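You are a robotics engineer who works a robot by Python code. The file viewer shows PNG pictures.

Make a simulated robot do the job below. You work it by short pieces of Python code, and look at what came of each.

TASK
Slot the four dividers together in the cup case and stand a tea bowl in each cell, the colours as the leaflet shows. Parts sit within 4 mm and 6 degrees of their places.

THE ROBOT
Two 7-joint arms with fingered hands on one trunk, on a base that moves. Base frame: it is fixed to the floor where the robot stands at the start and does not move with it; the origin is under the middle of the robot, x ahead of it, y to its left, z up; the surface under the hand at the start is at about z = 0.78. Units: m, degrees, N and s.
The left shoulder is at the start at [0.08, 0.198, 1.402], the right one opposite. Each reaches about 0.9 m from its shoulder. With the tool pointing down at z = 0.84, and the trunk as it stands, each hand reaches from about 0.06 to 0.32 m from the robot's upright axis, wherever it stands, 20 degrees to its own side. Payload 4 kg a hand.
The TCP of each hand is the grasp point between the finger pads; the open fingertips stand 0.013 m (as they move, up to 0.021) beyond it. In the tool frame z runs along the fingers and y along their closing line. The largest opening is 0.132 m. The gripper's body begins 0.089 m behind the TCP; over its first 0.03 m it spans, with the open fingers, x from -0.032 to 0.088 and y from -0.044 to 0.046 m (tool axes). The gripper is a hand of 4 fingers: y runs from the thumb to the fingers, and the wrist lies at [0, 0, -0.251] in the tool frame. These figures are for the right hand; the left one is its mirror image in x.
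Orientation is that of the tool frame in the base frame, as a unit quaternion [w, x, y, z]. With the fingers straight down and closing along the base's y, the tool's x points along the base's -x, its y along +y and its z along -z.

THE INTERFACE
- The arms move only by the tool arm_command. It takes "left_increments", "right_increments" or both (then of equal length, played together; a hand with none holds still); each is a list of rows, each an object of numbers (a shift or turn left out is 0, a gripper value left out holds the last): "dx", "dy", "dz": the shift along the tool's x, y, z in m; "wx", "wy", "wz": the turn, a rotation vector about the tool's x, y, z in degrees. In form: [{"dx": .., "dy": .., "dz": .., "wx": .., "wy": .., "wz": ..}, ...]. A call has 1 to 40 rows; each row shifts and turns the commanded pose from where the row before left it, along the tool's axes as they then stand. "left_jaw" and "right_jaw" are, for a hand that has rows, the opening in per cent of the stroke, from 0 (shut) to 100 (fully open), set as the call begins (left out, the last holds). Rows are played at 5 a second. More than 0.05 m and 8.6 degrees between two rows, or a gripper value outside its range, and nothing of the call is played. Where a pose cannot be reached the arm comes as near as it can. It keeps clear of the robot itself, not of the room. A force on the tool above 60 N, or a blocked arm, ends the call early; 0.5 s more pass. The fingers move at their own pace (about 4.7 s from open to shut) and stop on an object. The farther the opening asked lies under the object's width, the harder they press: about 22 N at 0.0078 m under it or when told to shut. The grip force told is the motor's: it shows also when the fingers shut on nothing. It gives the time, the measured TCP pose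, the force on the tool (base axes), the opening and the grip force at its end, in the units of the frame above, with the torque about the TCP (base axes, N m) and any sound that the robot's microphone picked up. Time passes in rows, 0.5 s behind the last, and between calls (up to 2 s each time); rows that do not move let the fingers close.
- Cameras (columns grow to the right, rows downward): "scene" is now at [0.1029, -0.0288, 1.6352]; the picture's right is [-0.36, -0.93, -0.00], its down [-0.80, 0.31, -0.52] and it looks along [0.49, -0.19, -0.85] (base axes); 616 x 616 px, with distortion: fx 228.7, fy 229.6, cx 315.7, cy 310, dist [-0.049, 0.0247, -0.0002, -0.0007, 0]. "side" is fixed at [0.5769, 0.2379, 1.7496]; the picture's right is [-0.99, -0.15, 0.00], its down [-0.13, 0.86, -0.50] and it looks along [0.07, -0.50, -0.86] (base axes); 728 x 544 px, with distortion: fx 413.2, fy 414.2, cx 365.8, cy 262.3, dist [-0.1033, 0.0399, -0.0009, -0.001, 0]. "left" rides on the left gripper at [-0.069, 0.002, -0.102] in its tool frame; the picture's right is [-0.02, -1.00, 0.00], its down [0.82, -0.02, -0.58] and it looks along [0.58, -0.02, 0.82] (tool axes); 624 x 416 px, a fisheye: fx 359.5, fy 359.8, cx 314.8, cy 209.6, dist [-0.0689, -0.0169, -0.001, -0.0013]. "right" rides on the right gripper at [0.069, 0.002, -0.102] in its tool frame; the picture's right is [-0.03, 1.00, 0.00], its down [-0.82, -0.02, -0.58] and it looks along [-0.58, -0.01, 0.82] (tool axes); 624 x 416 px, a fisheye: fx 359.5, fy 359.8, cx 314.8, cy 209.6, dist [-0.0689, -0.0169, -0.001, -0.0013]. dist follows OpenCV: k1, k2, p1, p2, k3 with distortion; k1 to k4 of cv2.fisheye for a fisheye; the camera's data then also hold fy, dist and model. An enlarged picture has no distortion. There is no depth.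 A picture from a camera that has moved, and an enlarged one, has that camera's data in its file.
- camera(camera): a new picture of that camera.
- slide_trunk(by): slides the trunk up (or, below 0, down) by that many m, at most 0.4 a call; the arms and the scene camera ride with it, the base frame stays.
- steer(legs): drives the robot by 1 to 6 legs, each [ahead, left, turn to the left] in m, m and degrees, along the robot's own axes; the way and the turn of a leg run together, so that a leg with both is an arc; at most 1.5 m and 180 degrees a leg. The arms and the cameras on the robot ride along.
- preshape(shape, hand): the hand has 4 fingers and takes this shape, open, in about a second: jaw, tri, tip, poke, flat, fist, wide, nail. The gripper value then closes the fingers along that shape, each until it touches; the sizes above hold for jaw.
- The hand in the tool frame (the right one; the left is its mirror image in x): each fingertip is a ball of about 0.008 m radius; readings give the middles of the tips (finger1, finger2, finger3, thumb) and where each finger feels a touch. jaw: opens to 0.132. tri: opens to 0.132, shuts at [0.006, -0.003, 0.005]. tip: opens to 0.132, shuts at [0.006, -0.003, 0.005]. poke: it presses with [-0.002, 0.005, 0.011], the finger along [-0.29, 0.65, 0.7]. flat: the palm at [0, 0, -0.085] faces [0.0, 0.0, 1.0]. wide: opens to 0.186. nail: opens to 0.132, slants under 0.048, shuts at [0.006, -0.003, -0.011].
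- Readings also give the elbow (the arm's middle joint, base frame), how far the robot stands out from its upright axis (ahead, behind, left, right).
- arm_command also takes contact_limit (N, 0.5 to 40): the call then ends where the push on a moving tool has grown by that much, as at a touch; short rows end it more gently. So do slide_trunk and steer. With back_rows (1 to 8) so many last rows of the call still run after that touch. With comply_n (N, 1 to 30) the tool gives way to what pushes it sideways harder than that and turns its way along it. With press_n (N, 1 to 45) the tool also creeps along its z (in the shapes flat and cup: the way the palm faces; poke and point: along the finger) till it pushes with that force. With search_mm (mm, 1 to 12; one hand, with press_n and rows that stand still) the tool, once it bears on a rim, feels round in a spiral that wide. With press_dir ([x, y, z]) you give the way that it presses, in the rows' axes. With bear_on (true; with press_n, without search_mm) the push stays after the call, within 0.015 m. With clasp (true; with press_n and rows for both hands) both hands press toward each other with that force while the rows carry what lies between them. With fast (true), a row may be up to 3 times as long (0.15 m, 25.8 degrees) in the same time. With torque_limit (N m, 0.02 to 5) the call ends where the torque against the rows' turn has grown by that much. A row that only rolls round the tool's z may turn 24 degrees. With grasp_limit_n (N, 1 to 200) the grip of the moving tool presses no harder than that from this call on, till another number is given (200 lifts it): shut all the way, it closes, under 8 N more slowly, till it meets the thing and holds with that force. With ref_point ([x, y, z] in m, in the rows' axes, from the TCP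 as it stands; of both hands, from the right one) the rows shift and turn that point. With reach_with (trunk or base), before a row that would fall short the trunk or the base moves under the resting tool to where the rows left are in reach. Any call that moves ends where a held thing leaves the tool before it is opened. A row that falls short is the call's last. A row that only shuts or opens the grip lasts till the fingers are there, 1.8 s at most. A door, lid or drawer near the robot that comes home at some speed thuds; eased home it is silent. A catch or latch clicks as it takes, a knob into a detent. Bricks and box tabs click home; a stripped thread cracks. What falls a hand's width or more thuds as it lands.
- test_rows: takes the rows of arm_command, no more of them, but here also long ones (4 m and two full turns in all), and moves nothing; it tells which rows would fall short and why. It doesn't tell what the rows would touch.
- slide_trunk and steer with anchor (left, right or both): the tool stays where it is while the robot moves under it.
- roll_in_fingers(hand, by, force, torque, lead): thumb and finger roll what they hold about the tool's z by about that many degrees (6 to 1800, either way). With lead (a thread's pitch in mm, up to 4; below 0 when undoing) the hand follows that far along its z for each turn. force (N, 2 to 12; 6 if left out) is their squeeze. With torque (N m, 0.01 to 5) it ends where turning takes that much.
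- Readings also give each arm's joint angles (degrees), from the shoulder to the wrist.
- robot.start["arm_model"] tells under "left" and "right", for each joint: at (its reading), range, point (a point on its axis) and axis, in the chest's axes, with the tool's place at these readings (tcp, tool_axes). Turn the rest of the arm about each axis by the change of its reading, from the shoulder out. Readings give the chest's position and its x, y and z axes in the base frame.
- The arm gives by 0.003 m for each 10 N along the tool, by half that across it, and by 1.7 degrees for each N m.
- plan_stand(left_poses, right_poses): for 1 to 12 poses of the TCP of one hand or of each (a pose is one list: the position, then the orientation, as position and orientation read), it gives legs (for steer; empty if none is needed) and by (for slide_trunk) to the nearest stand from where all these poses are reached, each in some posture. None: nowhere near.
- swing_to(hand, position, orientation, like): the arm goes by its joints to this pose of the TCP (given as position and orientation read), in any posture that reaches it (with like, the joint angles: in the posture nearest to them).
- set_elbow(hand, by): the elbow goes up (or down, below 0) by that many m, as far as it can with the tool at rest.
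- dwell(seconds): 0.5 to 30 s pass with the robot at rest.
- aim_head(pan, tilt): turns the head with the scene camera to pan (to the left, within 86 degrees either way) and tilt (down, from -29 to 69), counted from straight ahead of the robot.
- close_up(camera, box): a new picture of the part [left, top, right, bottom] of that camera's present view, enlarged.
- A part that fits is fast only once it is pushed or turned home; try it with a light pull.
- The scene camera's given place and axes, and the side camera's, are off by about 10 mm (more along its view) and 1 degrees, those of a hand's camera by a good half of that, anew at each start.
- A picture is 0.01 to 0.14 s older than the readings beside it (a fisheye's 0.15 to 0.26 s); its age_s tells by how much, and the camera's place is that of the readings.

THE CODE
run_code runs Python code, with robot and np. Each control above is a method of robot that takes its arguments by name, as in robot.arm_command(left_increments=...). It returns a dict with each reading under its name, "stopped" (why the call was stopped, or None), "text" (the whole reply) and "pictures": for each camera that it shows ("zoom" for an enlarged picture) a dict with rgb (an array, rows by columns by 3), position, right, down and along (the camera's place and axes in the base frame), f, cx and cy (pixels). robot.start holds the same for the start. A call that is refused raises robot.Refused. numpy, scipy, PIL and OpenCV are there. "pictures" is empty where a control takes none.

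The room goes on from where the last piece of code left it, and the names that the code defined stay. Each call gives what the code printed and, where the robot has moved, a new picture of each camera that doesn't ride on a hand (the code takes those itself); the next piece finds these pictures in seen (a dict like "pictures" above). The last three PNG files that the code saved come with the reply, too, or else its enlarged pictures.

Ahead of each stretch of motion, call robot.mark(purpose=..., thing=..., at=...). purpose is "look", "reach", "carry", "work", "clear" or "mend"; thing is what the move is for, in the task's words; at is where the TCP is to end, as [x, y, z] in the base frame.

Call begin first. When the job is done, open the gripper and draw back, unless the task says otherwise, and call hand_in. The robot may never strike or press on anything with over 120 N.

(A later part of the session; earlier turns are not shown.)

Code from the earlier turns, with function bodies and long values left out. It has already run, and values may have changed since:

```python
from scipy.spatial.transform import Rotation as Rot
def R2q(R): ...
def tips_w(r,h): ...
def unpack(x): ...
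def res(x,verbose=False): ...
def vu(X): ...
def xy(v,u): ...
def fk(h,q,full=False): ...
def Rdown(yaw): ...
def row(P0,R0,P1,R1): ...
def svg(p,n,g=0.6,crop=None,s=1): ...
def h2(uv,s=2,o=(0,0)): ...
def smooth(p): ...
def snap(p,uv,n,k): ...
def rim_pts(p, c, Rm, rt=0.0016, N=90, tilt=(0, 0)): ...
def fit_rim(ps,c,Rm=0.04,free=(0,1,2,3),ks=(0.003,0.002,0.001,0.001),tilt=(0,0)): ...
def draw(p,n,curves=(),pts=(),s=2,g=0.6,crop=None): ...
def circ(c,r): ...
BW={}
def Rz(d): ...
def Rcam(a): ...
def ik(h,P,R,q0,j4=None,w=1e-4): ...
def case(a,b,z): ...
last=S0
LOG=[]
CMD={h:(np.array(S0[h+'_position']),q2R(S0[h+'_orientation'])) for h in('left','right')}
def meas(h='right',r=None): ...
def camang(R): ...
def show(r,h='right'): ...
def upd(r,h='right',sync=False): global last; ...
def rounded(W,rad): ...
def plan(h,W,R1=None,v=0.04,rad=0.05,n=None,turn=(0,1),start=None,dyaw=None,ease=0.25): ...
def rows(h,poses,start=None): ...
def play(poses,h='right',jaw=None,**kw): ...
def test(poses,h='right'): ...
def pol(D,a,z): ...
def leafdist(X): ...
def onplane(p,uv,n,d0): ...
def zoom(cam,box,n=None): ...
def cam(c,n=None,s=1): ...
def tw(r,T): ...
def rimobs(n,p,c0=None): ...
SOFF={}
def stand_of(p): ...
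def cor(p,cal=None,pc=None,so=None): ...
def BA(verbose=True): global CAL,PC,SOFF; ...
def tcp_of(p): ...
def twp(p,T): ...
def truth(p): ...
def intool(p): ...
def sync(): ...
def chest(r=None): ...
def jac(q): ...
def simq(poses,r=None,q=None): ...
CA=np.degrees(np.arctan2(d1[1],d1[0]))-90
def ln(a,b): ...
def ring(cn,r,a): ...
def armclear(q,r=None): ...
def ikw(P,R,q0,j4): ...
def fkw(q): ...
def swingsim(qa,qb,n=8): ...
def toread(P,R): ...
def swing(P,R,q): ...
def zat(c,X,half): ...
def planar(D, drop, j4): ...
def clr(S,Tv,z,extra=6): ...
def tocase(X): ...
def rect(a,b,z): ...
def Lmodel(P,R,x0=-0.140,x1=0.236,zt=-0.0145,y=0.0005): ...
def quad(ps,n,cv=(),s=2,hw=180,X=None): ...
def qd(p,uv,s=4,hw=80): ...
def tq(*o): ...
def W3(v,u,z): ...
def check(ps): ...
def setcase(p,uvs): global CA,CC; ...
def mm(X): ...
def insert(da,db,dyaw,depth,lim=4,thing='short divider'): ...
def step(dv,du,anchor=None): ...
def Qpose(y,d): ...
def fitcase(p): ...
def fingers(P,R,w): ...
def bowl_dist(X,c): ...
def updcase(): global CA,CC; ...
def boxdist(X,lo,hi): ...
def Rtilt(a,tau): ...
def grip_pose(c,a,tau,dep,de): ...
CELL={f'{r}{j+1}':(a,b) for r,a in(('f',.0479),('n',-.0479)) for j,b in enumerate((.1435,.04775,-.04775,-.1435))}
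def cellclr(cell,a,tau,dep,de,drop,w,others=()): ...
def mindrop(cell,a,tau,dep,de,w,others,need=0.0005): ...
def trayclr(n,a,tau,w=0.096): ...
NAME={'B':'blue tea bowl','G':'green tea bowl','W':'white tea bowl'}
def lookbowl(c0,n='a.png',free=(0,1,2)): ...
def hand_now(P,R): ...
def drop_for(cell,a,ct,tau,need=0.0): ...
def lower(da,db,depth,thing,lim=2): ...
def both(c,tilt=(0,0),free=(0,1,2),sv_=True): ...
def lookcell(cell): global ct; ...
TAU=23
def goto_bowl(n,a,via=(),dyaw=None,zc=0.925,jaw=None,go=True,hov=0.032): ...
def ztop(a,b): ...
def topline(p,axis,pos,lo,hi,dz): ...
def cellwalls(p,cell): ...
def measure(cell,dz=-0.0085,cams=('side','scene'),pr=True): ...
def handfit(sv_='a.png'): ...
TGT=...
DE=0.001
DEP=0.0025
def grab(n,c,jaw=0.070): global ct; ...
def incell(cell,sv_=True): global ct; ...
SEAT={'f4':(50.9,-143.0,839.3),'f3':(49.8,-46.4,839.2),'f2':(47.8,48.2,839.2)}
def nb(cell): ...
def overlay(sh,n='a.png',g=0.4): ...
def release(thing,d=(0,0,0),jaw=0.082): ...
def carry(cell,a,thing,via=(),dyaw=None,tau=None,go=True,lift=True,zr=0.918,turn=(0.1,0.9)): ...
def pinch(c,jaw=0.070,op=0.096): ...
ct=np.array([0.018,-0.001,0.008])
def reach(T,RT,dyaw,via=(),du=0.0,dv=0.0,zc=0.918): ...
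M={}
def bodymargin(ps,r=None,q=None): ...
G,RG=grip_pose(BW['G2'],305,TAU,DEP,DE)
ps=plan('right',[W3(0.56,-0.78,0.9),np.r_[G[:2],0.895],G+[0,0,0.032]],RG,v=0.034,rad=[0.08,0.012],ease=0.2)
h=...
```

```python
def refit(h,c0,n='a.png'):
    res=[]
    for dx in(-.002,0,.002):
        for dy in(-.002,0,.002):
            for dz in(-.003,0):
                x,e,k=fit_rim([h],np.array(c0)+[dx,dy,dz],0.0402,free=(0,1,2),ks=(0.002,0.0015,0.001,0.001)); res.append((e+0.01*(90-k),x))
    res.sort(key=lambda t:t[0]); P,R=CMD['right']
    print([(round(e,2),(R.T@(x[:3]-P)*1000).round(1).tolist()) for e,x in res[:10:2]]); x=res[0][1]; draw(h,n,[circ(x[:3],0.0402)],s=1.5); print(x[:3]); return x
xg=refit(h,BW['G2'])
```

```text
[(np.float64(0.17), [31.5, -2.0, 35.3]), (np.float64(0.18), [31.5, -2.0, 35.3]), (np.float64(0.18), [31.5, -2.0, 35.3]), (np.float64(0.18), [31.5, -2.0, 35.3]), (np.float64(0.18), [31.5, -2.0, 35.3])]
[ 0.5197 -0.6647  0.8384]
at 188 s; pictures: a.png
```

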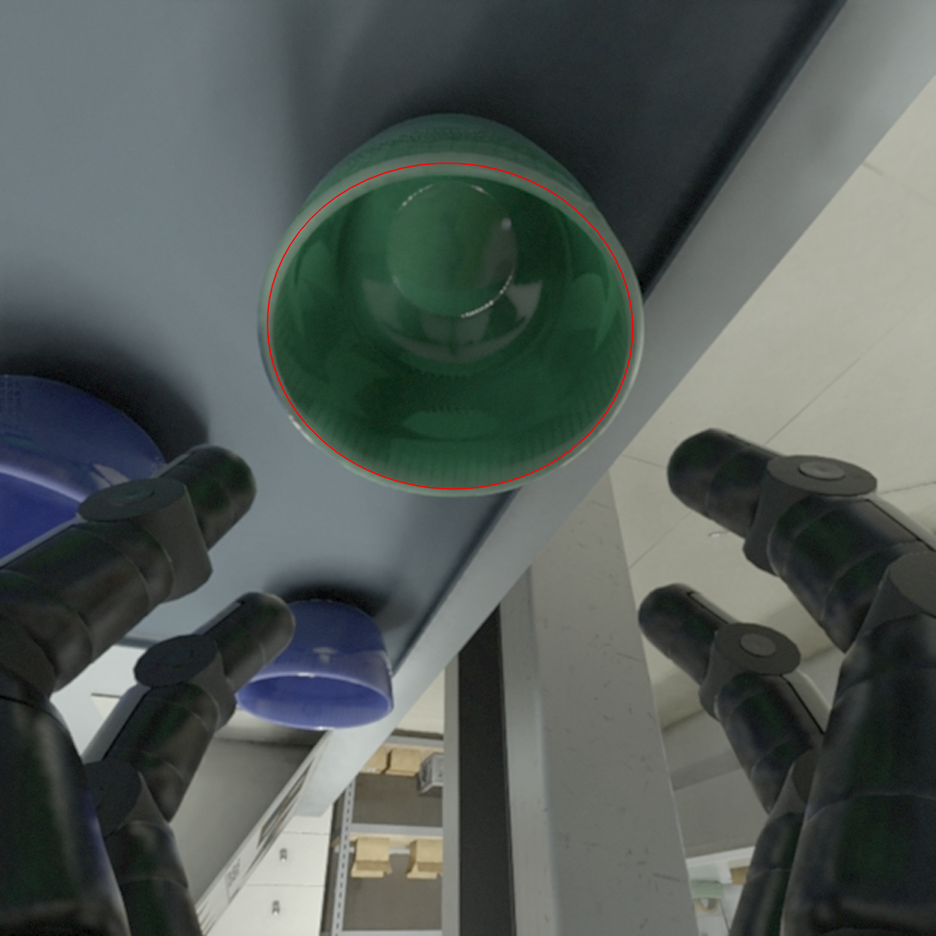

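```python
if grab('G2',xg[:3]+[0,0,0.0005],jaw=0.069):
    P,R=CMD['right']; zc=0.916-(R@ct)[2]
    ps=plan('right',[np.r_[P[:2],zc],W3(0.47,-0.775,zc)],R,v=0.028,rad=0.04); print(bodymargin(ps))
    if check(ps):
        robot.mark(purpose='carry',thing='green tea bowl',at=case(*CELL['n2'],0.853).tolist())
        r=play(ps); print(r['right_fingertips'])
        rr=dict(last); q=np.array(last['right_joint angles'])
        for du in (0.05,0.1,0.15): rr['chest position']=(np.array(last['chest position'])+np.r_[xy(0,du),0]).tolist(); print(armclear(q,rr))
        x,h=lookbowl(CMD['right'][0]+R@ct,free=(0,1,2,4,5)); print(vu(np.array(last['left_position'][:2])),vu(np.array(last['left_elbow'][:2])),last['left_position'],last['left_elbow'])
```

```text
t 188.8 stop None | P [ 0.513  -0.6545  0.8468] cam 305.13 zax [-0.222   0.3207] | F [-0.1, 0.5, 0.1] T [0.01, 0.0, 0.0] w 0.0944 g 0.1 | q [82.7, -36.2, 70.9, 44.6, 130.3, 127.1, -147.2] elb [0.4532, -0.4629, 1.1708] chest z 1.423
    {"right joints allow a turn about the tool's z of": [350.0, -30.0], 'stops so far': 1}
t 190.3 stop None | P [ 0.5128 -0.6542  0.8467] cam 305.26 zax [-0.219  0.319] | F [0.0, 0.5, 0.8] T [0.03, 0.01, 0.02] w 0.0646 g 3.0 | q [82.7, -36.4, 71.0, 44.7, 130.4, 127.1, -147.2] elb [0.4533, -0.4632, 1.1701] chest z 1.4229
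    {'left_mean force': [-0.02, 0.05, -0.16], 'right_mean force': [-0.08, -0.05, 0.18], 'right_touch': [[0.0183, 0.04, 0.0044], None, None, [0.0184, -0.0406, 0.0025]], "right joints allow a turn about the tool's z of": [350.0, -30.0], 'stops so far': 1}
[[0.0177, 0.0456, 0.0046], [-0.0174, 0.0294, 0.0039], [-0.0173, -0.0297, 0.0048], [0.019, -0.0446, 0.0052]]
rim [ 0.5215 -0.6644  0.8386] off [ 1.8  0.3 -0.3] tilt [1.7 2.2] e 0.13 90 in tool [18.2 -0.  -0.6]
(None, [[83, -39], [82, -45], [75, -40], [68, -30]])
8 rows, clr 0.212 q end [  67.  -28.   79.   38.  124.  145. -144.] every row is in reach
t 192.6 stop None | P [ 0.6282 -0.6588  0.9241] cam 305.14 zax [-0.2203  0.3199] | F [1.1, -0.5, -0.7] T [0.02, -0.01, -0.01] w 0.0678 g 1.8 | q [67.0, -27.1, 80.7, 34.0, 125.3, 143.2, -142.4] elb [0.4917, -0.5022, 1.2017] chest z 1.4233
    {'right_touch': [[0.019, 0.0413, 0.005], None, None, [0.0174, -0.04, 0.0022]], "right joints allow a turn about the tool's z of": [330.0, -40.0], 'stops so far': 1}
[[0.0174, 0.0464, 0.0063], [-0.0185, 0.033, 0.005], [-0.0183, -0.0352, 0.0056], [0.0192, -0.0448, 0.0056]]
0.215
0.181
0.153
rim [ 0.6375 -0.6722  0.9165] off [ 1.1 -3.4  0.5] tilt [1.  2.9] e 0.14 88 in tool [18.2  0.3 -0.8]
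[0.4709 0.2613] [ 0.3332 -0.0813] [0.4032, 0.357, 1.1217] [0.3429, -0.0073, 1.1637]
at 193 s; pictures: scene, side, c.png, a.png
```

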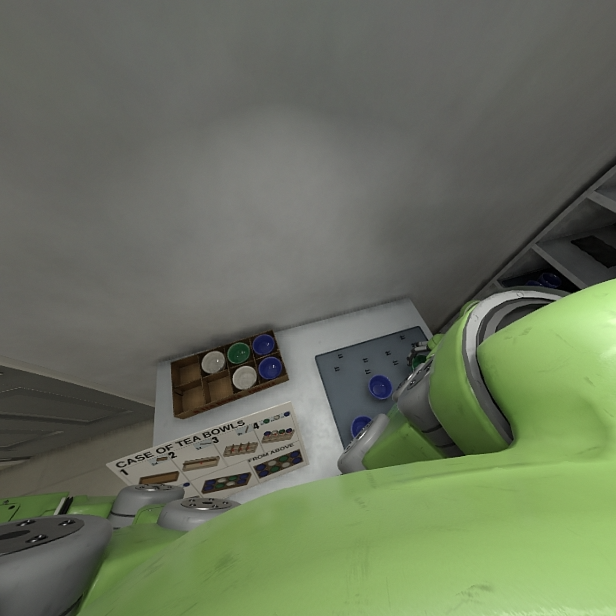

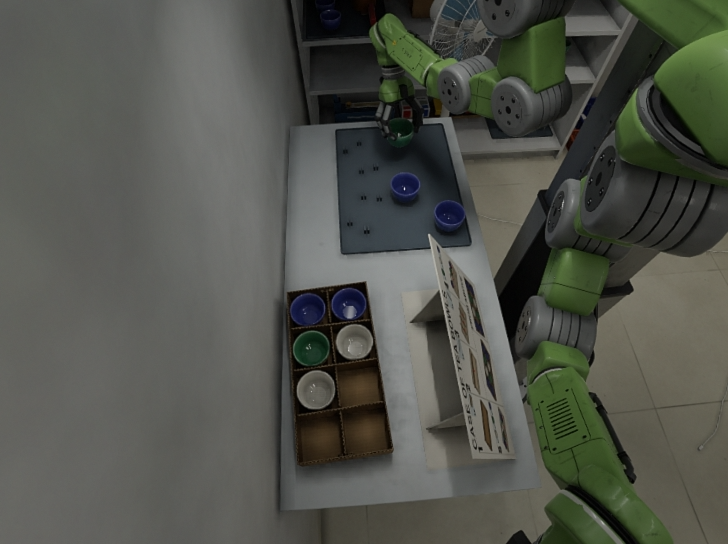

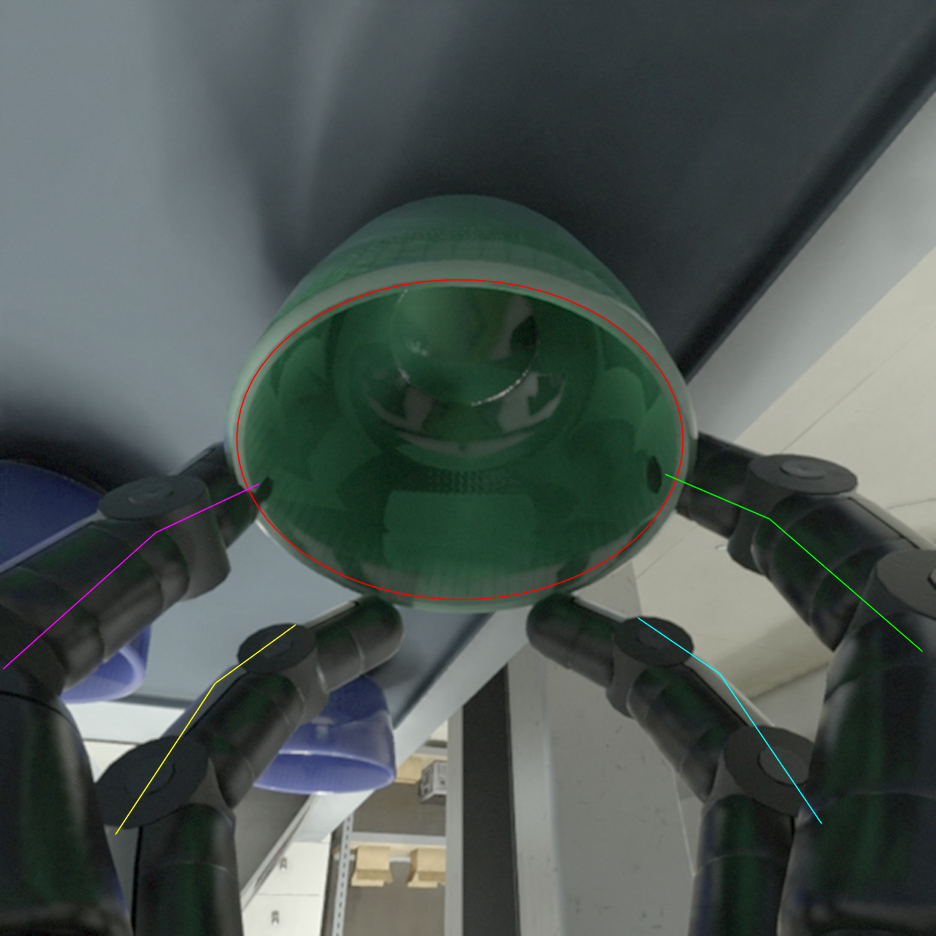

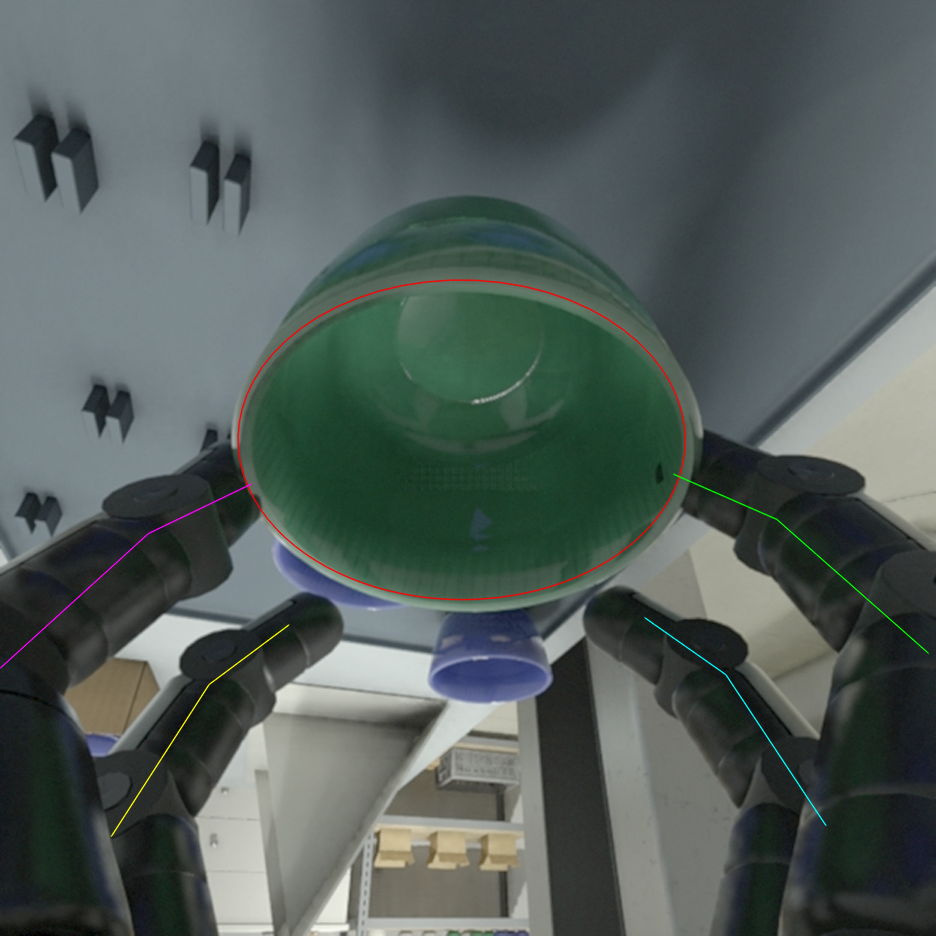

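```python
print(sorted({tuple(np.round(vu(np.array(l['robot x, y, heading'][:2])),2)) for l in LOG if 'robot x, y, heading' in l}),SOFF)
r=step(0,0.15); print(r['text'][-400:])
sync(); P,R=CMD['right']; x,h=lookbowl(P+R@ct,free=(0,1,2,4,5))
s=zat('scene',case(0,0,0.83),65); draw(s,'b.png',[circ(case(*(np.array(SEAT[c])/1000)),0.0405) for c in SEAT],s=1.5)
```

```text
[(np.float64(-0.0), np.float64(-0.0)), (np.float64(0.24), np.float64(-0.2)), (np.float64(0.25), np.float64(-0.34)), (np.float64(0.25), np.float64(-0.33))] {1: array([-0.0005,  0.0015, -0.0019]), 2: array([-0.0005,  0.0015, -0.0019])}
t 194.7 stop None | P [ 0.5943 -0.5111  0.9253] cam 305.12 zax [-0.2213  0.3182] | F [0.2, 0.1, -1.1] T [-0.03, 0.05, 0.02] w 0.0685 g 2.4 | q [67.0, -27.3, 80.9, 34.2, 125.4, 143.2, -142.4] elb [0.457, -0.355, 1.2071] chest z 1.4235
    {'right_touch': [[0.0198, 0.041, 0.0049], None, None, [0.0172, -0.0399, 0.0027]], 'stops so far': 1}
[0.2802, -0.1248, 16.1] [0.2798, -0.1234, 1.4235]
gles: [67.0, -27.3, 80.9, 34.2, 125.4, 143.2, -142.4]
right_elbow: [0.457, -0.355, 1.2071]
trunk travel left (down, up): [-0.833, 0.007]
robot x, y, heading: [0.2802, -0.1248, 16.1]
stands out: [0.348, 0.275, 0.628, 0.611]
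chest position: [0.2798, -0.1234, 1.4235]
chest axes: [[0.9621, 0.2727, -0.0008], [-0.2727, 0.9621, -0.001], [0.0006, 0.0012, 1.0]]
head pan, tilt: [-21.1, 58.6]
stops so far: 1
rim [ 0.6032 -0.5222  0.9184] off [ 0.3 -1.2  1.2] tilt [0.5 3.2] e 0.14 87 in tool [18.8  0.4 -2.1]
at 195 s; pictures: scene, side, a.png, b.png
```

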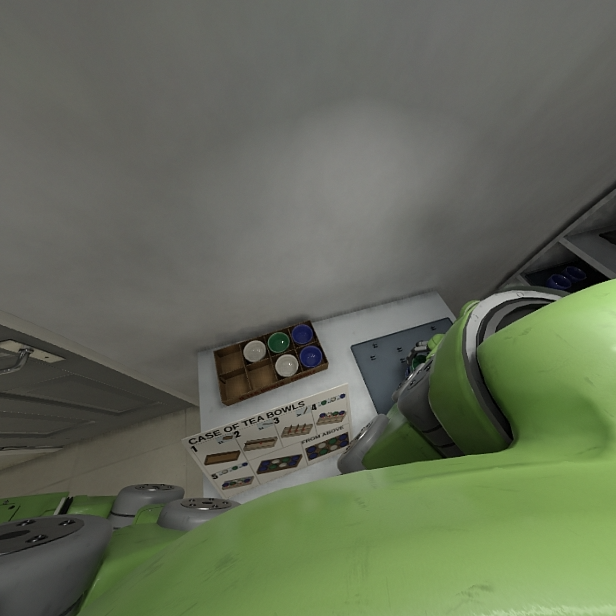

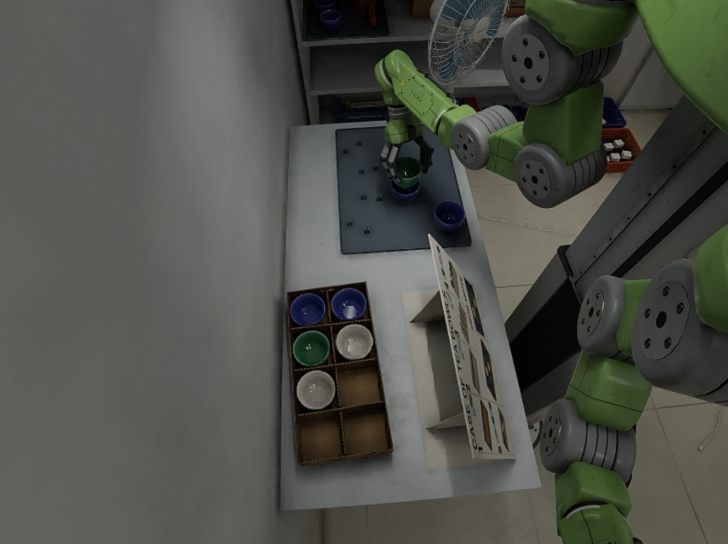

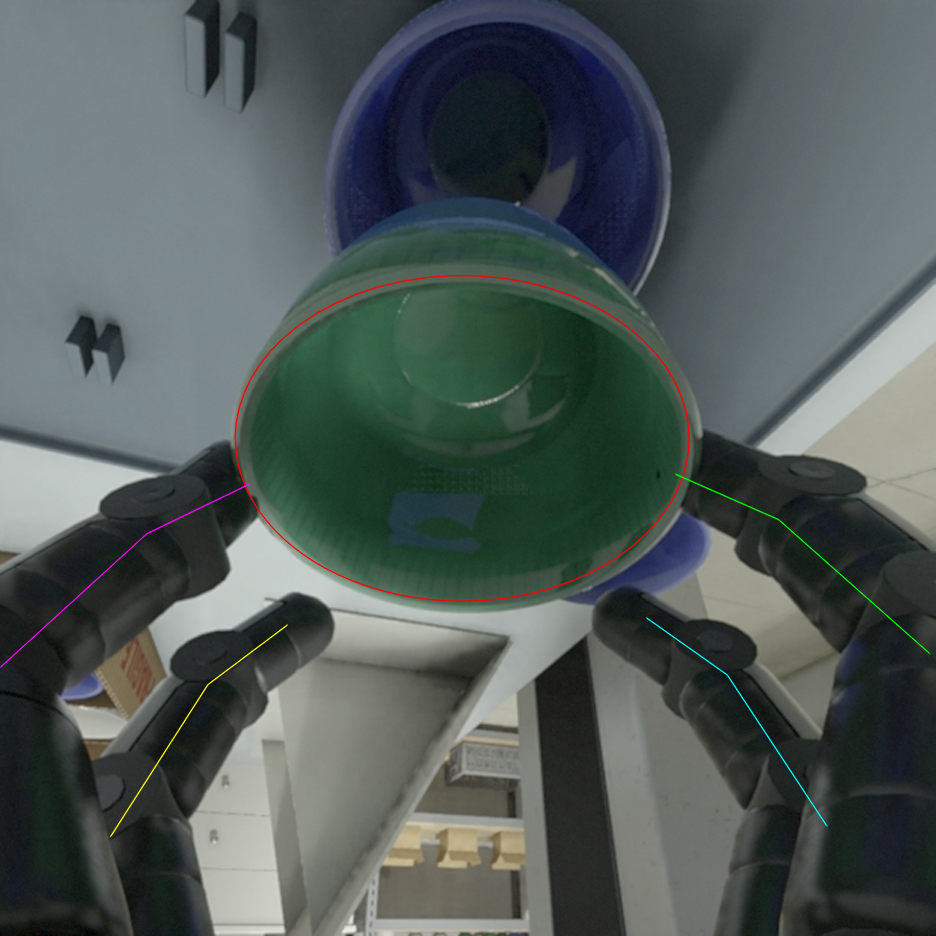

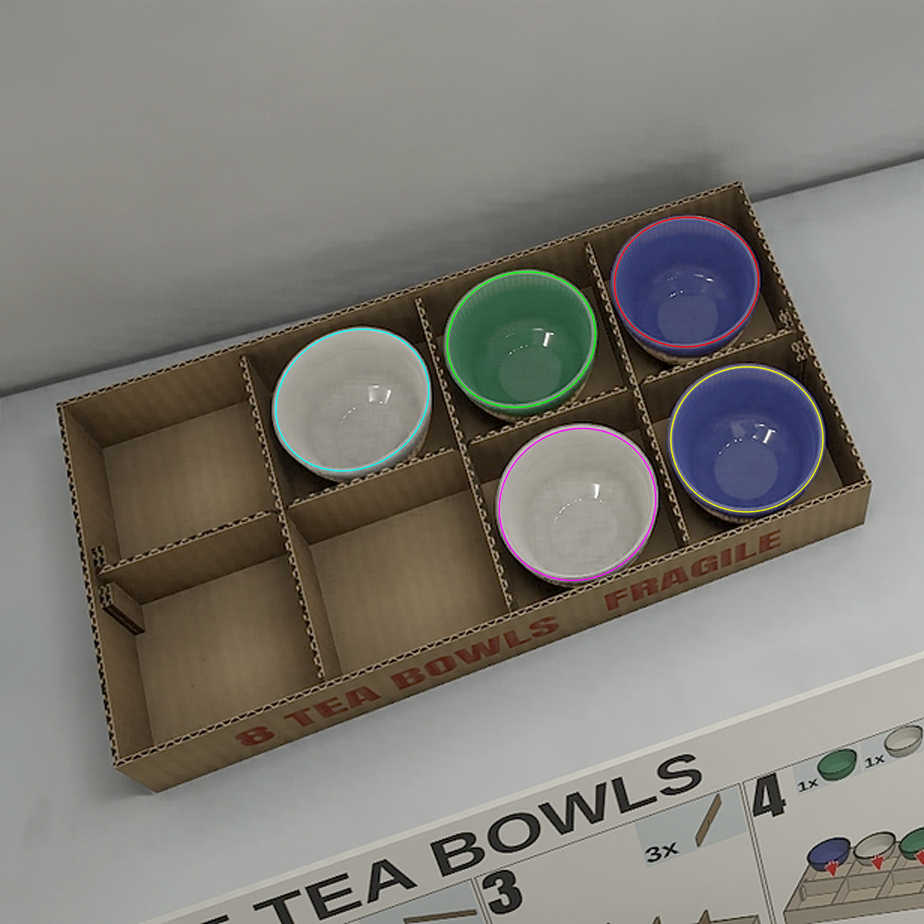

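```python
def carry(cell,a,thing,via=(),dyaw=None,tau=None,go=True,lift=True,zr=0.914,turn=(0.1,0.9),zh=0.879):
    P,R=CMD['right']; RT=Rtilt(CA+a,tau or TAU); T=case(TGT[cell][0]/1000+0.0005,TGT[cell][1]/1000,zh)-RT@[0.0175,0,0.005]; zc=zr-(RT@ct)[2]
    ps=plan('right',[np.r_[P[:2],zc]]*lift+[*[np.r_[w[:2],zc] for w in via],np.r_[T[:2],zc],T],RT,v=0.034,rad=[0.03]*lift+[0.1]*len(via)+[0.025],turn=turn,ease=0.25,dyaw=dyaw)
    print(bodymargin(ps)[0],end=' ')
    if not check(ps+[(T-[0,0,zh-0.840],RT)]) or not go: return False
    robot.mark(purpose='carry',thing=thing,at=(T-[0,0,zh-0.842]).tolist())
    r=play(ps); print(r['right_fingertips']); return not r['stopped']
for via in ([W3(0.68,-0.53,0)],[W3(0.63,-0.6,0),W3(0.71,-0.4,0)],[W3(0.71,-0.52,0)]):
    carry('n2',45,'green tea bowl',via=via,go=False,lift=False,turn=(0,0.9))
```

```text
-27.0 25 rows, clr 0.063 q end [ -40.   13.   42.   22.  135.  123. -139.] every row is in reach
-26.0 26 rows, clr 0.063 q end [ -40.   13.   42.   22.  135.  123. -139.] every row is in reach
-27.0 25 rows, clr 0.063 q end [ -40.   13.   42.   22.  135.  123. -139.] every row is in reach
at 195 s; pictures: scene, side
```

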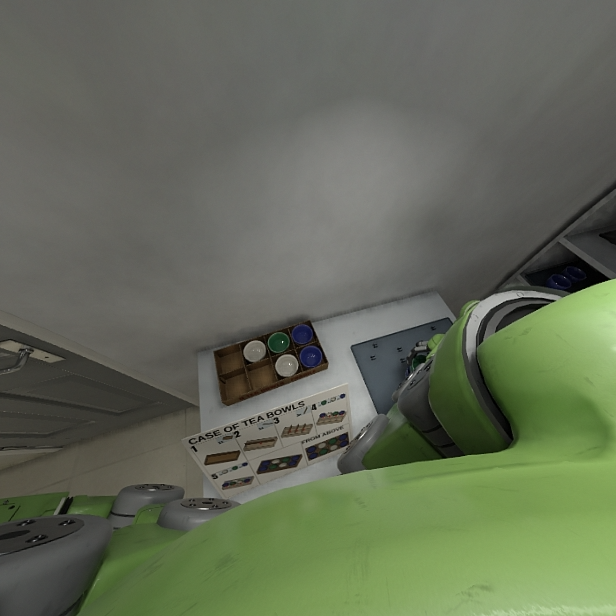

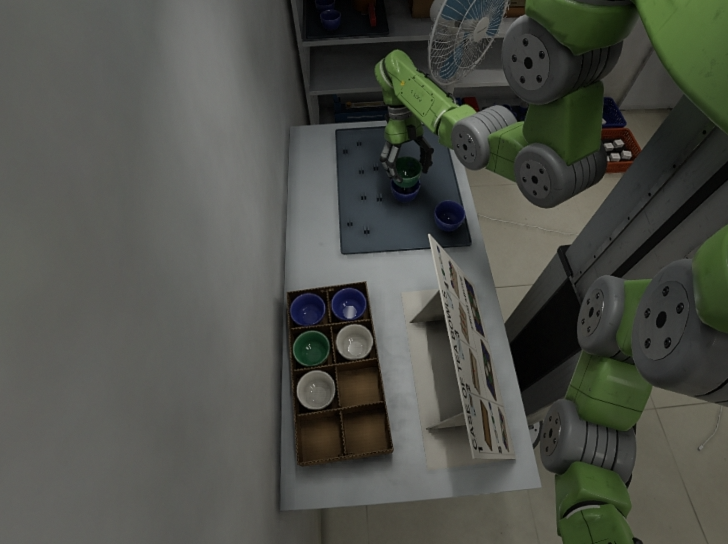

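```python
def check(ps):
    qs=simq(ps); t=test(ps); m=min(armclear(q) for q in qs); wv=max(vu((P-0.251*R[:,2])[:2])[0] for P,R in ps)
    print(len(ps),'rows, clr',m,'wrist v',round(wv,3),'q end',qs[-1].round(0),t); return m>0.008 and t.startswith('every') and wv<0.742
for l in LOG[-22:]:
    R_=Rot.from_quat(np.roll(l['right_orientation'],-1)).as_matrix(); print(l['clock'],vu((np.array(l['right_position'])-0.251*R_[:,2])[:2]).round(3),end='; ')
print()
for via in ([W3(0.68,-0.53,0)],[W3(0.63,-0.57,0)],[W3(0.62,-0.58,0)],[W3(0.6,-0.58,0),W3(0.635,-0.35,0)]):
    carry('n2',45,'green tea bowl',via=via,go=False,lift=False,turn=(0,0.9))
```

```text
136.9 [ 0.304 -0.715]; 144.1 [ 0.67  -0.163]; 146.9 [ 0.673 -0.164]; 149.0 [ 0.675 -0.164]; 154.9 [ 0.538 -0.924]; 156.2 [ 0.536 -0.926]; 157.7 [ 0.536 -0.926]; 164.0 [ 0.709 -0.352]; 166.0 [ 0.714 -0.352]; 167.2 [ 0.712 -0.352]; 169.9 [ 0.537 -0.509]; 171.0 [ 0.536 -0.51 ]; 172.5 [ 0.538 -0.51 ]; 177.3 [ 0.694 -0.139]; 179.4 [ 0.693 -0.142]; 180.7 [ 0.694 -0.14 ]; 184.3 [ 0.636 -0.705]; 187.6 [ 0.395 -0.841]; 188.8 [ 0.396 -0.841]; 190.3 [ 0.395 -0.84 ]; 192.6 [ 0.507 -0.87 ]; 194.7 [ 0.507 -0.718]; 
-27.0 25 rows, clr 0.063 wrist v 0.763 q end [ -40.   13.   42.   22.  135.  123. -139.] every row is in reach
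-27.0 24 rows, clr 0.063 wrist v 0.724 q end [ -40.   13.   42.   22.  135.  123. -139.] every row is in reach
-26.0 24 rows, clr 0.063 wrist v 0.718 q end [ -40.   13.   42.   22.  135.  123. -139.] every row is in reach
-27.0 23 rows, clr 0.063 wrist v 0.726 q end [ -40.   13.   41.   22.  135.  123. -139.] every row is in reach
at 195 s; pictures: scene, side
```

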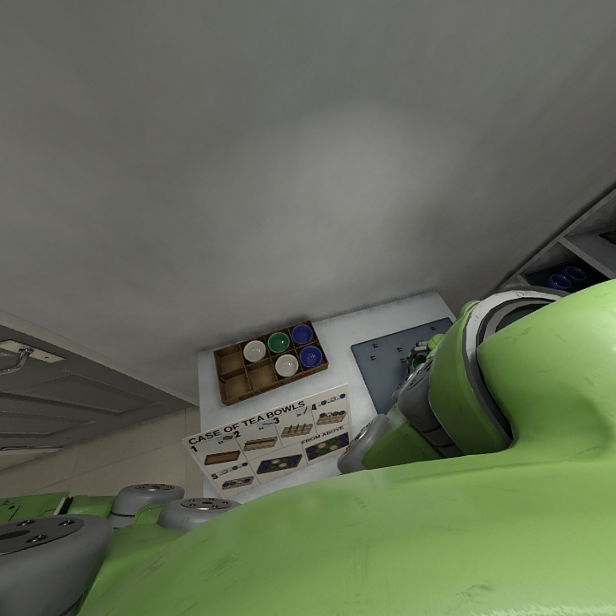

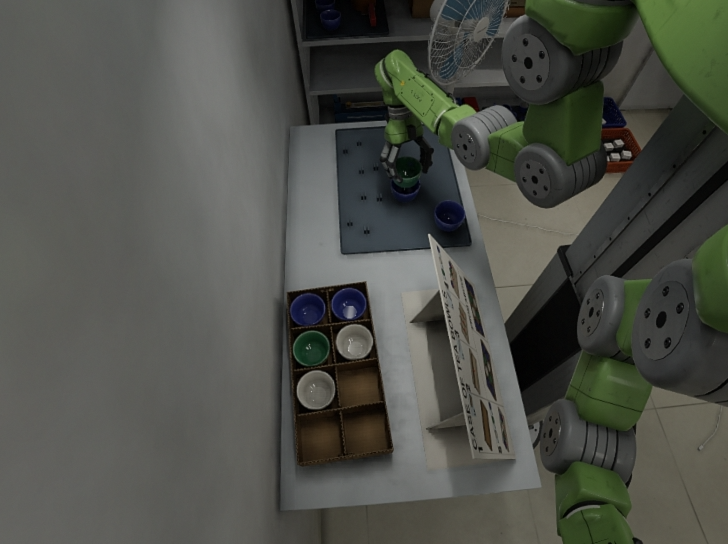

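```python
def where(cell,nbs):
    m,d=incell(cell); S=[]
    for c in nbs:
        try: S.append(nb(c))
        except Exception as e: print(c,e)
    s=np.mean(S,0)+[0,0,0.6]; P,R=CMD['right']; m=np.array(mm(P+R@ct)[0])-s; f=np.array(mm(P+R@[0.0173,0.8*ct[1]-0.5e-3,0.005])[0])-s; d=np.array(TGT[cell])-f[:2]
    print('by neighbours: rim',m.round(1),'pinch',f.round(1),'to go',d.round(1)); return m,np.r_[d,f[2]]/1000
if carry('n2',45,'green tea bowl',via=[W3(0.63,-0.58,0)],lift=False,turn=(0,0.9)):
    m,d=where('n2',('f2','f3'))
```

```text
-26.0 24 rows, clr 0.063 wrist v 0.724 q end [ -40.   13.   42.   22.  135.  123. -139.] every row is in reach
t 200.5 stop None | P [0.6341 0.0179 0.8903] cam 62.21 zax [-0.1838 -0.3443] | F [0.4, -0.3, -0.8] T [0.03, 0.02, 0.01] w 0.0687 g 2.0 | q [-39.8, 6.7, 53.5, 21.1, 129.6, 131.3, -144.4] elb [0.5163, -0.1393, 1.2044] chest z 1.4246
    {'right_touch': [[0.0192, 0.0408, 0.0046], None, None, [0.0183, -0.0399, 0.0019]], "right joints allow a turn about the tool's z of": [340.0, -30.0], 'stops so far': 1}
[[0.0181, 0.0468, 0.0046], [-0.0176, 0.0362, 0.005], [-0.0177, -0.0373, 0.0055], [0.0189, -0.0451, 0.0047]]
case in hand cam: shift [ 0.7 -1.1  0.6] res [-2.1 -2.6  0.   0.1  0.  -0.   0.3 -0.3  1.2 -0.1]
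rim in case [-44.1  47.7 883.2] rim off [ 4.1 -0.5] pinch [-46.9  46.7 878.7] to go [-1.3  1.5] above seat 44.2 tilt [-3.5  1.8] e 0.23 ct [18.   1.5 -0.2] free drop 7
f2 shift [ 0.6 -1.1 -0.8] 0.07 48
f3 shift [ 0.9 -0.4 -0.2] 0.15 90
by neighbours: rim [-44.2  47.4 883.7] pinch [-46.7  46.  879.2] to go [-1.5  2.2]
at 200 s; pictures: scene, side, b.png, a.png
```

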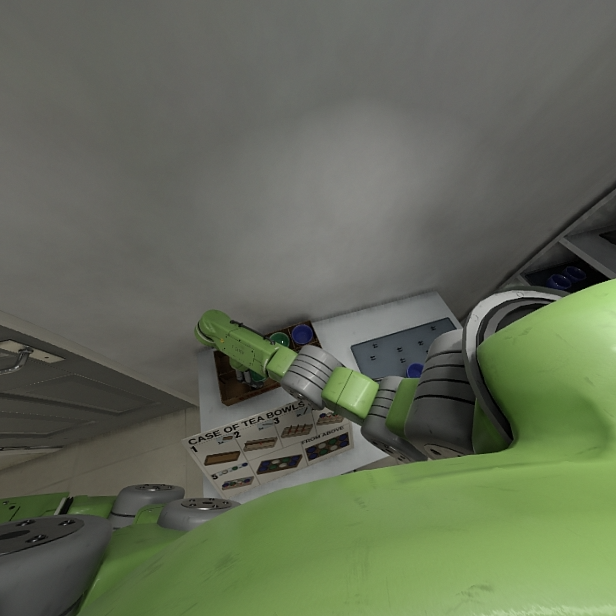

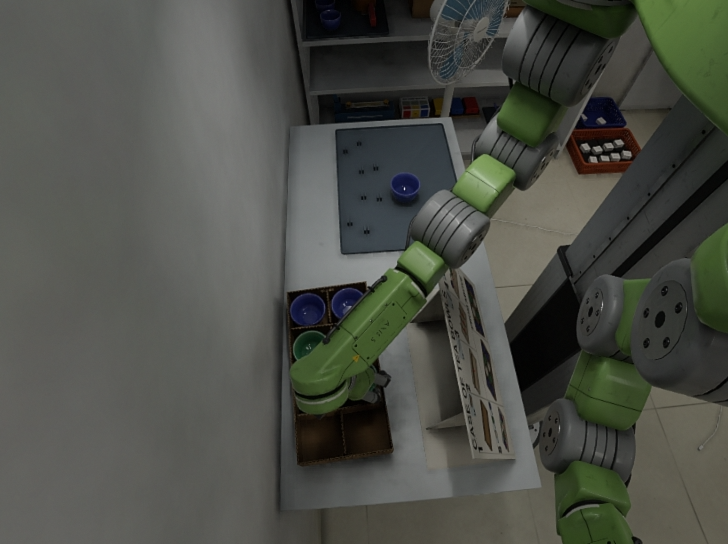

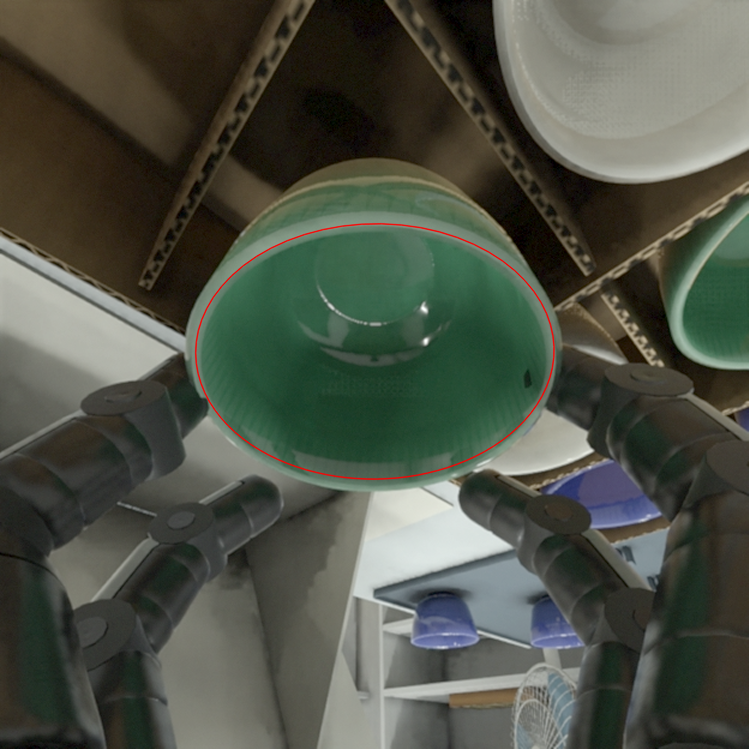

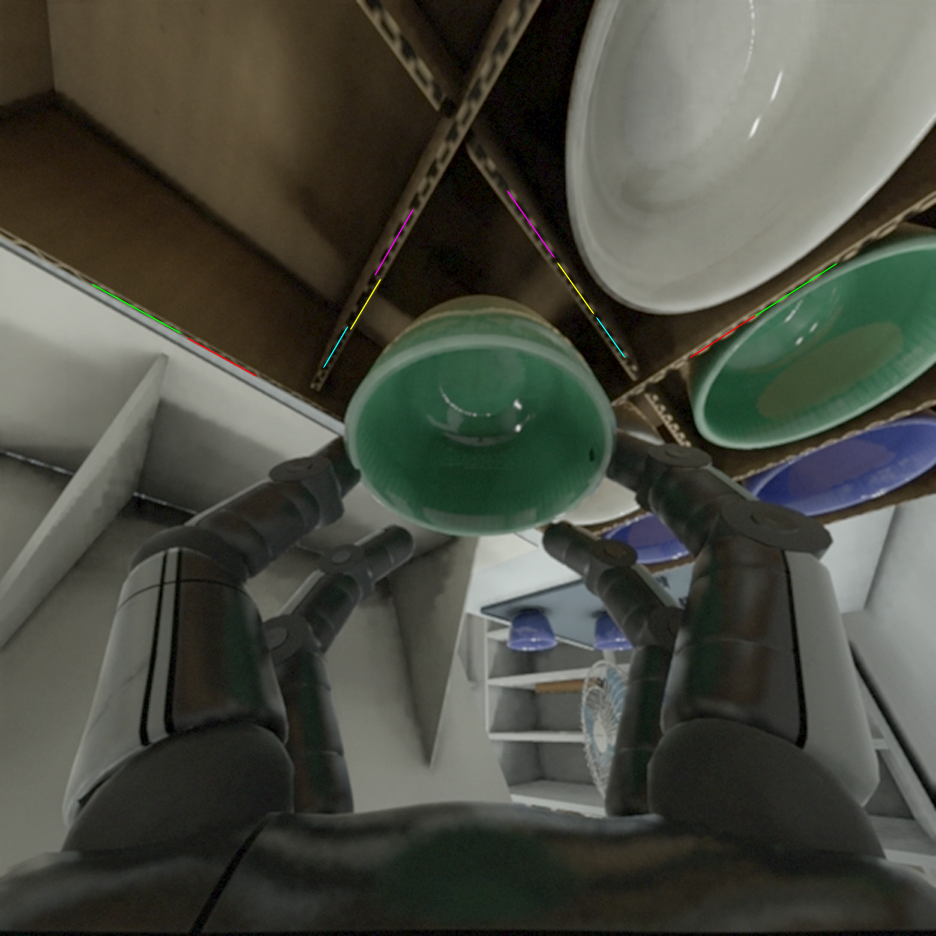

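```python
lower(-0.0012,0.0022,0.0365,'green tea bowl'); m,d=where('n2',('f2','f3'))
```

```text
8 rows, clr 0.065 wrist v 0.688 q end [ -40.   13.   42.   22.  135.  123. -139.] every row is in reach
t 202.7 stop None | P [0.6321 0.0179 0.8546] cam 62.21 zax [-0.1838 -0.3443] | F [0.0, 0.5, -1.6] T [0.0, 0.02, 0.01] w 0.0687 g 0.8 | q [-40.1, 11.0, 43.7, 22.2, 134.4, 124.1, -139.4] elb [0.513, -0.1381, 1.1904] chest z 1.4246
    {'right_touch': [[0.0186, 0.041, 0.0038], None, None, [0.0174, -0.0398, 0.0024]], "right joints allow a turn about the tool's z of": [320.0, -40.0], 'stops so far': 1}
[[0.0181, 0.0468, 0.0046], [-0.018, 0.035, 0.0048], [-0.0177, -0.0373, 0.0055], [0.0189, -0.0451, 0.0047]]
case in hand cam: shift [ 0.3 -0.2  0.4] res [-4.4 -4.4  0.   0.   0.1  0.  -0.2]
rim in case [-46.7  50.  847.8] rim off [1.5 1.8] pinch [-49.3  48.5 842.3] to go [ 1.1 -0.3] above seat 8.8 tilt [-2.7  0.8] e 0.16 ct [17.8  1.  -1.2] free drop 9
f2 shift [ 0.1 -0.1 -1.3] 0.06 55
f3 shift [ 0.6  0.5 -0.9] 0.06 56
by neighbours: rim [-46.8  49.6 848.7] pinch [-49.2  48.  843.2] to go [1.  0.2]
at 203 s; pictures: scene, side, b.png, a.png
```

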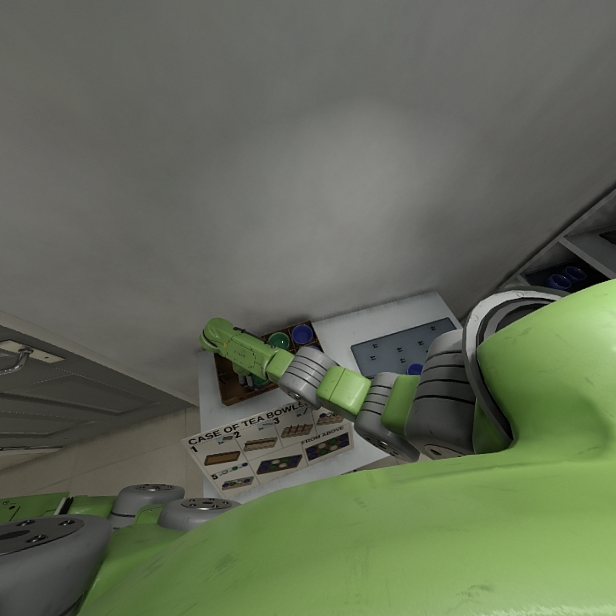

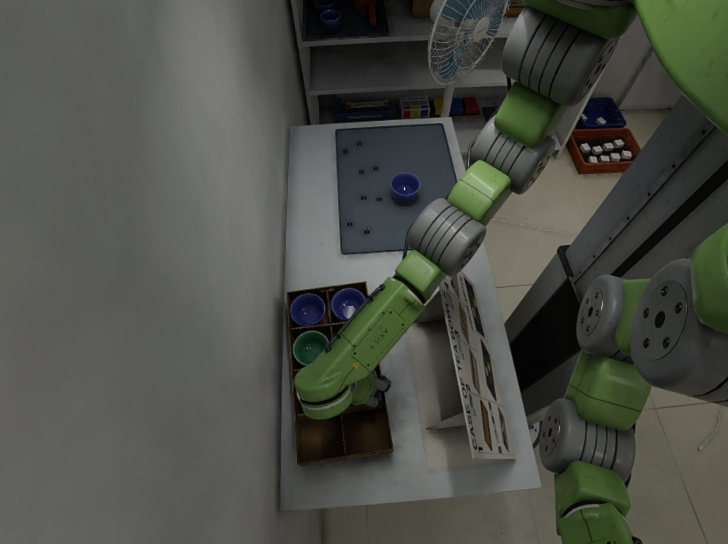

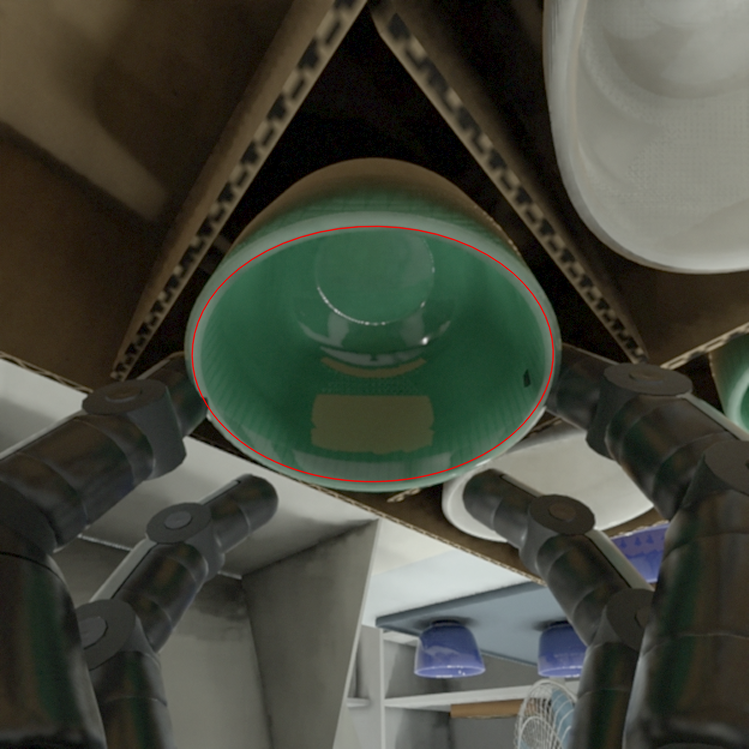

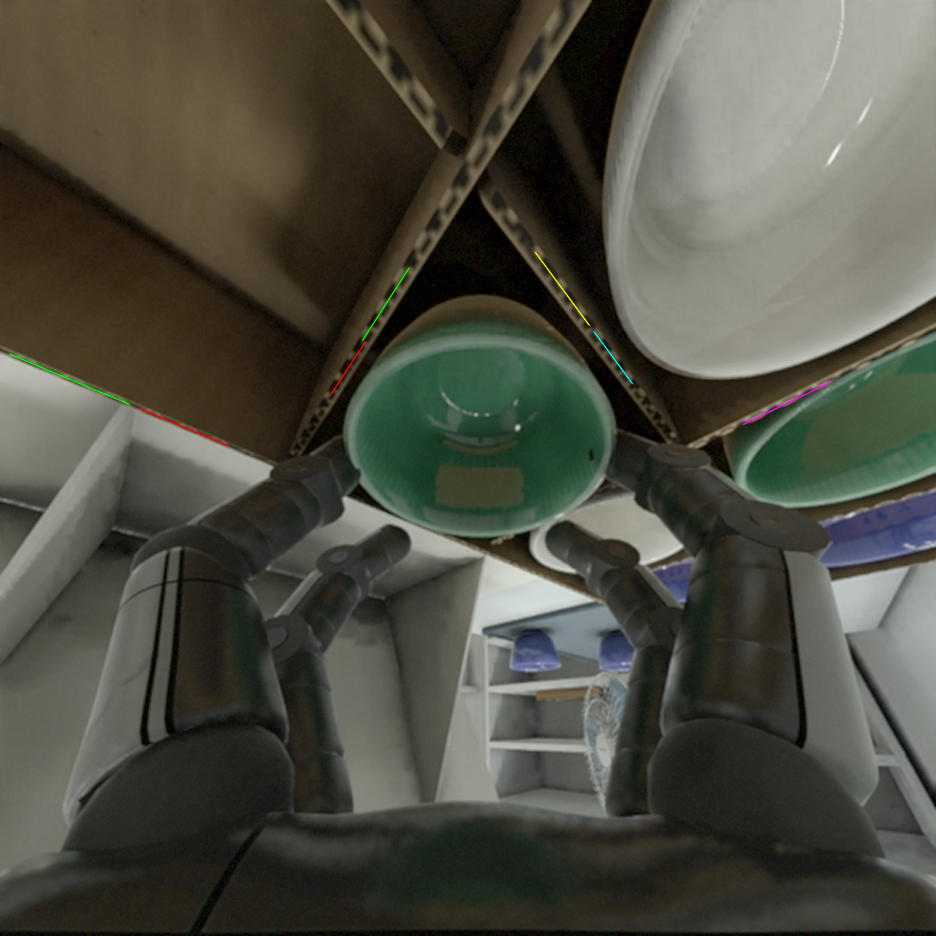

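```python
release('green tea bowl',(0.0011,0.0001,-0.0006)); ct=np.array([0.018,0,0.008]); m,d=where('n2',('f2','f3'))
def goto_bowl(n,a,via=(),dyaw=None,zc=0.905,jaw=None,go=True,hov=0.032,v=0.042,turn=(0.08,0.92)):
    P,R=CMD['right']; G,RG=grip_pose(BW[n],a,TAU,DEP,DE)
    ps=plan('right',[np.r_[P[:2],zc],*[np.r_[w[:2],zc] for w in via],np.r_[G[:2],zc],G+[0,0,hov]],RG,v=v,rad=[0.03]+[0.1]*len(via)+[0.02],turn=turn,ease=0.2,dyaw=dyaw)
    print(bodymargin(ps),end=' ')
    if not check(ps+[(G,RG)]) or not go: return False
    robot.mark(purpose='reach',thing=NAME[n[0]],at=G.tolist())
    r=play(ps,jaw=jaw); return not r['stopped']
for n,a,via in (('Bl2',330,[W3(0.63,-0.56,0)]),('Bl1',305,[W3(0.63,-0.56,0),W3(0.46,-0.65,0)]),('Bl1',285,[W3(0.63,-0.56,0),W3(0.46,-0.65,0)])):
    print(n,a,end=' '); goto_bowl(n,a,via=via,go=False)
```

```text
t 203.9 stop None | P [0.6323 0.0192 0.8545] cam 62.21 zax [-0.1838 -0.3443] | F [0.2, 1.2, 0.0] T [0.01, 0.01, 0.01] w 0.0813 g 0.2 | q [-40.1, 11.2, 43.4, 22.2, 134.5, 123.9, -139.2] elb [0.5132, -0.1343, 1.191] chest z 1.4246
    {'left_mean force': [-0.06, -0.44, 0.25], 'right_mean force': [-0.23, -0.18, 0.09], "right joints allow a turn about the tool's z of": [320.0, -40.0], 'stops so far': 1}
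[[0.0182, 0.05, 0.0047], [-0.0175, 0.048, 0.0051], [-0.0184, -0.048, 0.0045], [0.0188, -0.0506, 0.005]]
case in hand cam: shift [0.5 0.2 0.6] res [-2.9 -4.4 -4.2  0.1  0.1  1.   0.  -0.2]
rim in case [-49.6  48.  837.4] rim off [-1.4 -0.2] pinch [-49.3  48.1 840.9] to go [1.1 0.1] above seat -1.6 tilt [0.2 0.1] e 0.08 ct [18.3 -0.1  8.4] free drop 1
f2 shift [ 0.1 -0.5 -1.8] 0.05 55
f3 shift [ 0.7  0.3 -1.3] 0.09 54
by neighbours: rim [-49.5  48.3 839. ] pinch [-49.6  48.8 842.4] to go [ 1.4 -0.6]
Bl2 330 (np.float64(-23.0), [[-40, 11], [-37, 0], [-25, -14], [-11, -22], [4, -24], [19, -19], [33, -14], [48, -19], [60, -23], [63, -22]]) 20 rows, clr 0.068 wrist v 0.726 q end [  63.  -18.   65.   31.  129.  125. -151.] every row is in reach
Bl1 305 (np.float64(-24.0), [[-40, 11], [-38, 2], [-27, -12], [-14, -21], [2, -24], [17, -20], [32, -14], [46, -16], [60, -24], [72, -42], [78, -59], [80, -59]]) 24 rows, clr 0.067 wrist v 0.726 q end [  80.  -53.   77.   54.  133.  124. -143.] every row is in reach
Bl1 285 (np.float64(-23.0), [[-40, 11], [-38, 2], [-27, -12], [-13, -21], [3, -23], [19, -19], [34, -14], [49, -15], [64, -23], [77, -41], [85, -56], [86, -56]]) 24 rows, clr 0.067 wrist v 0.725 q end [  86.  -51.   72.   58.  136.  127. -131.] every row is in reach
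at 204 s; pictures: scene, side, b.png, a.png
```

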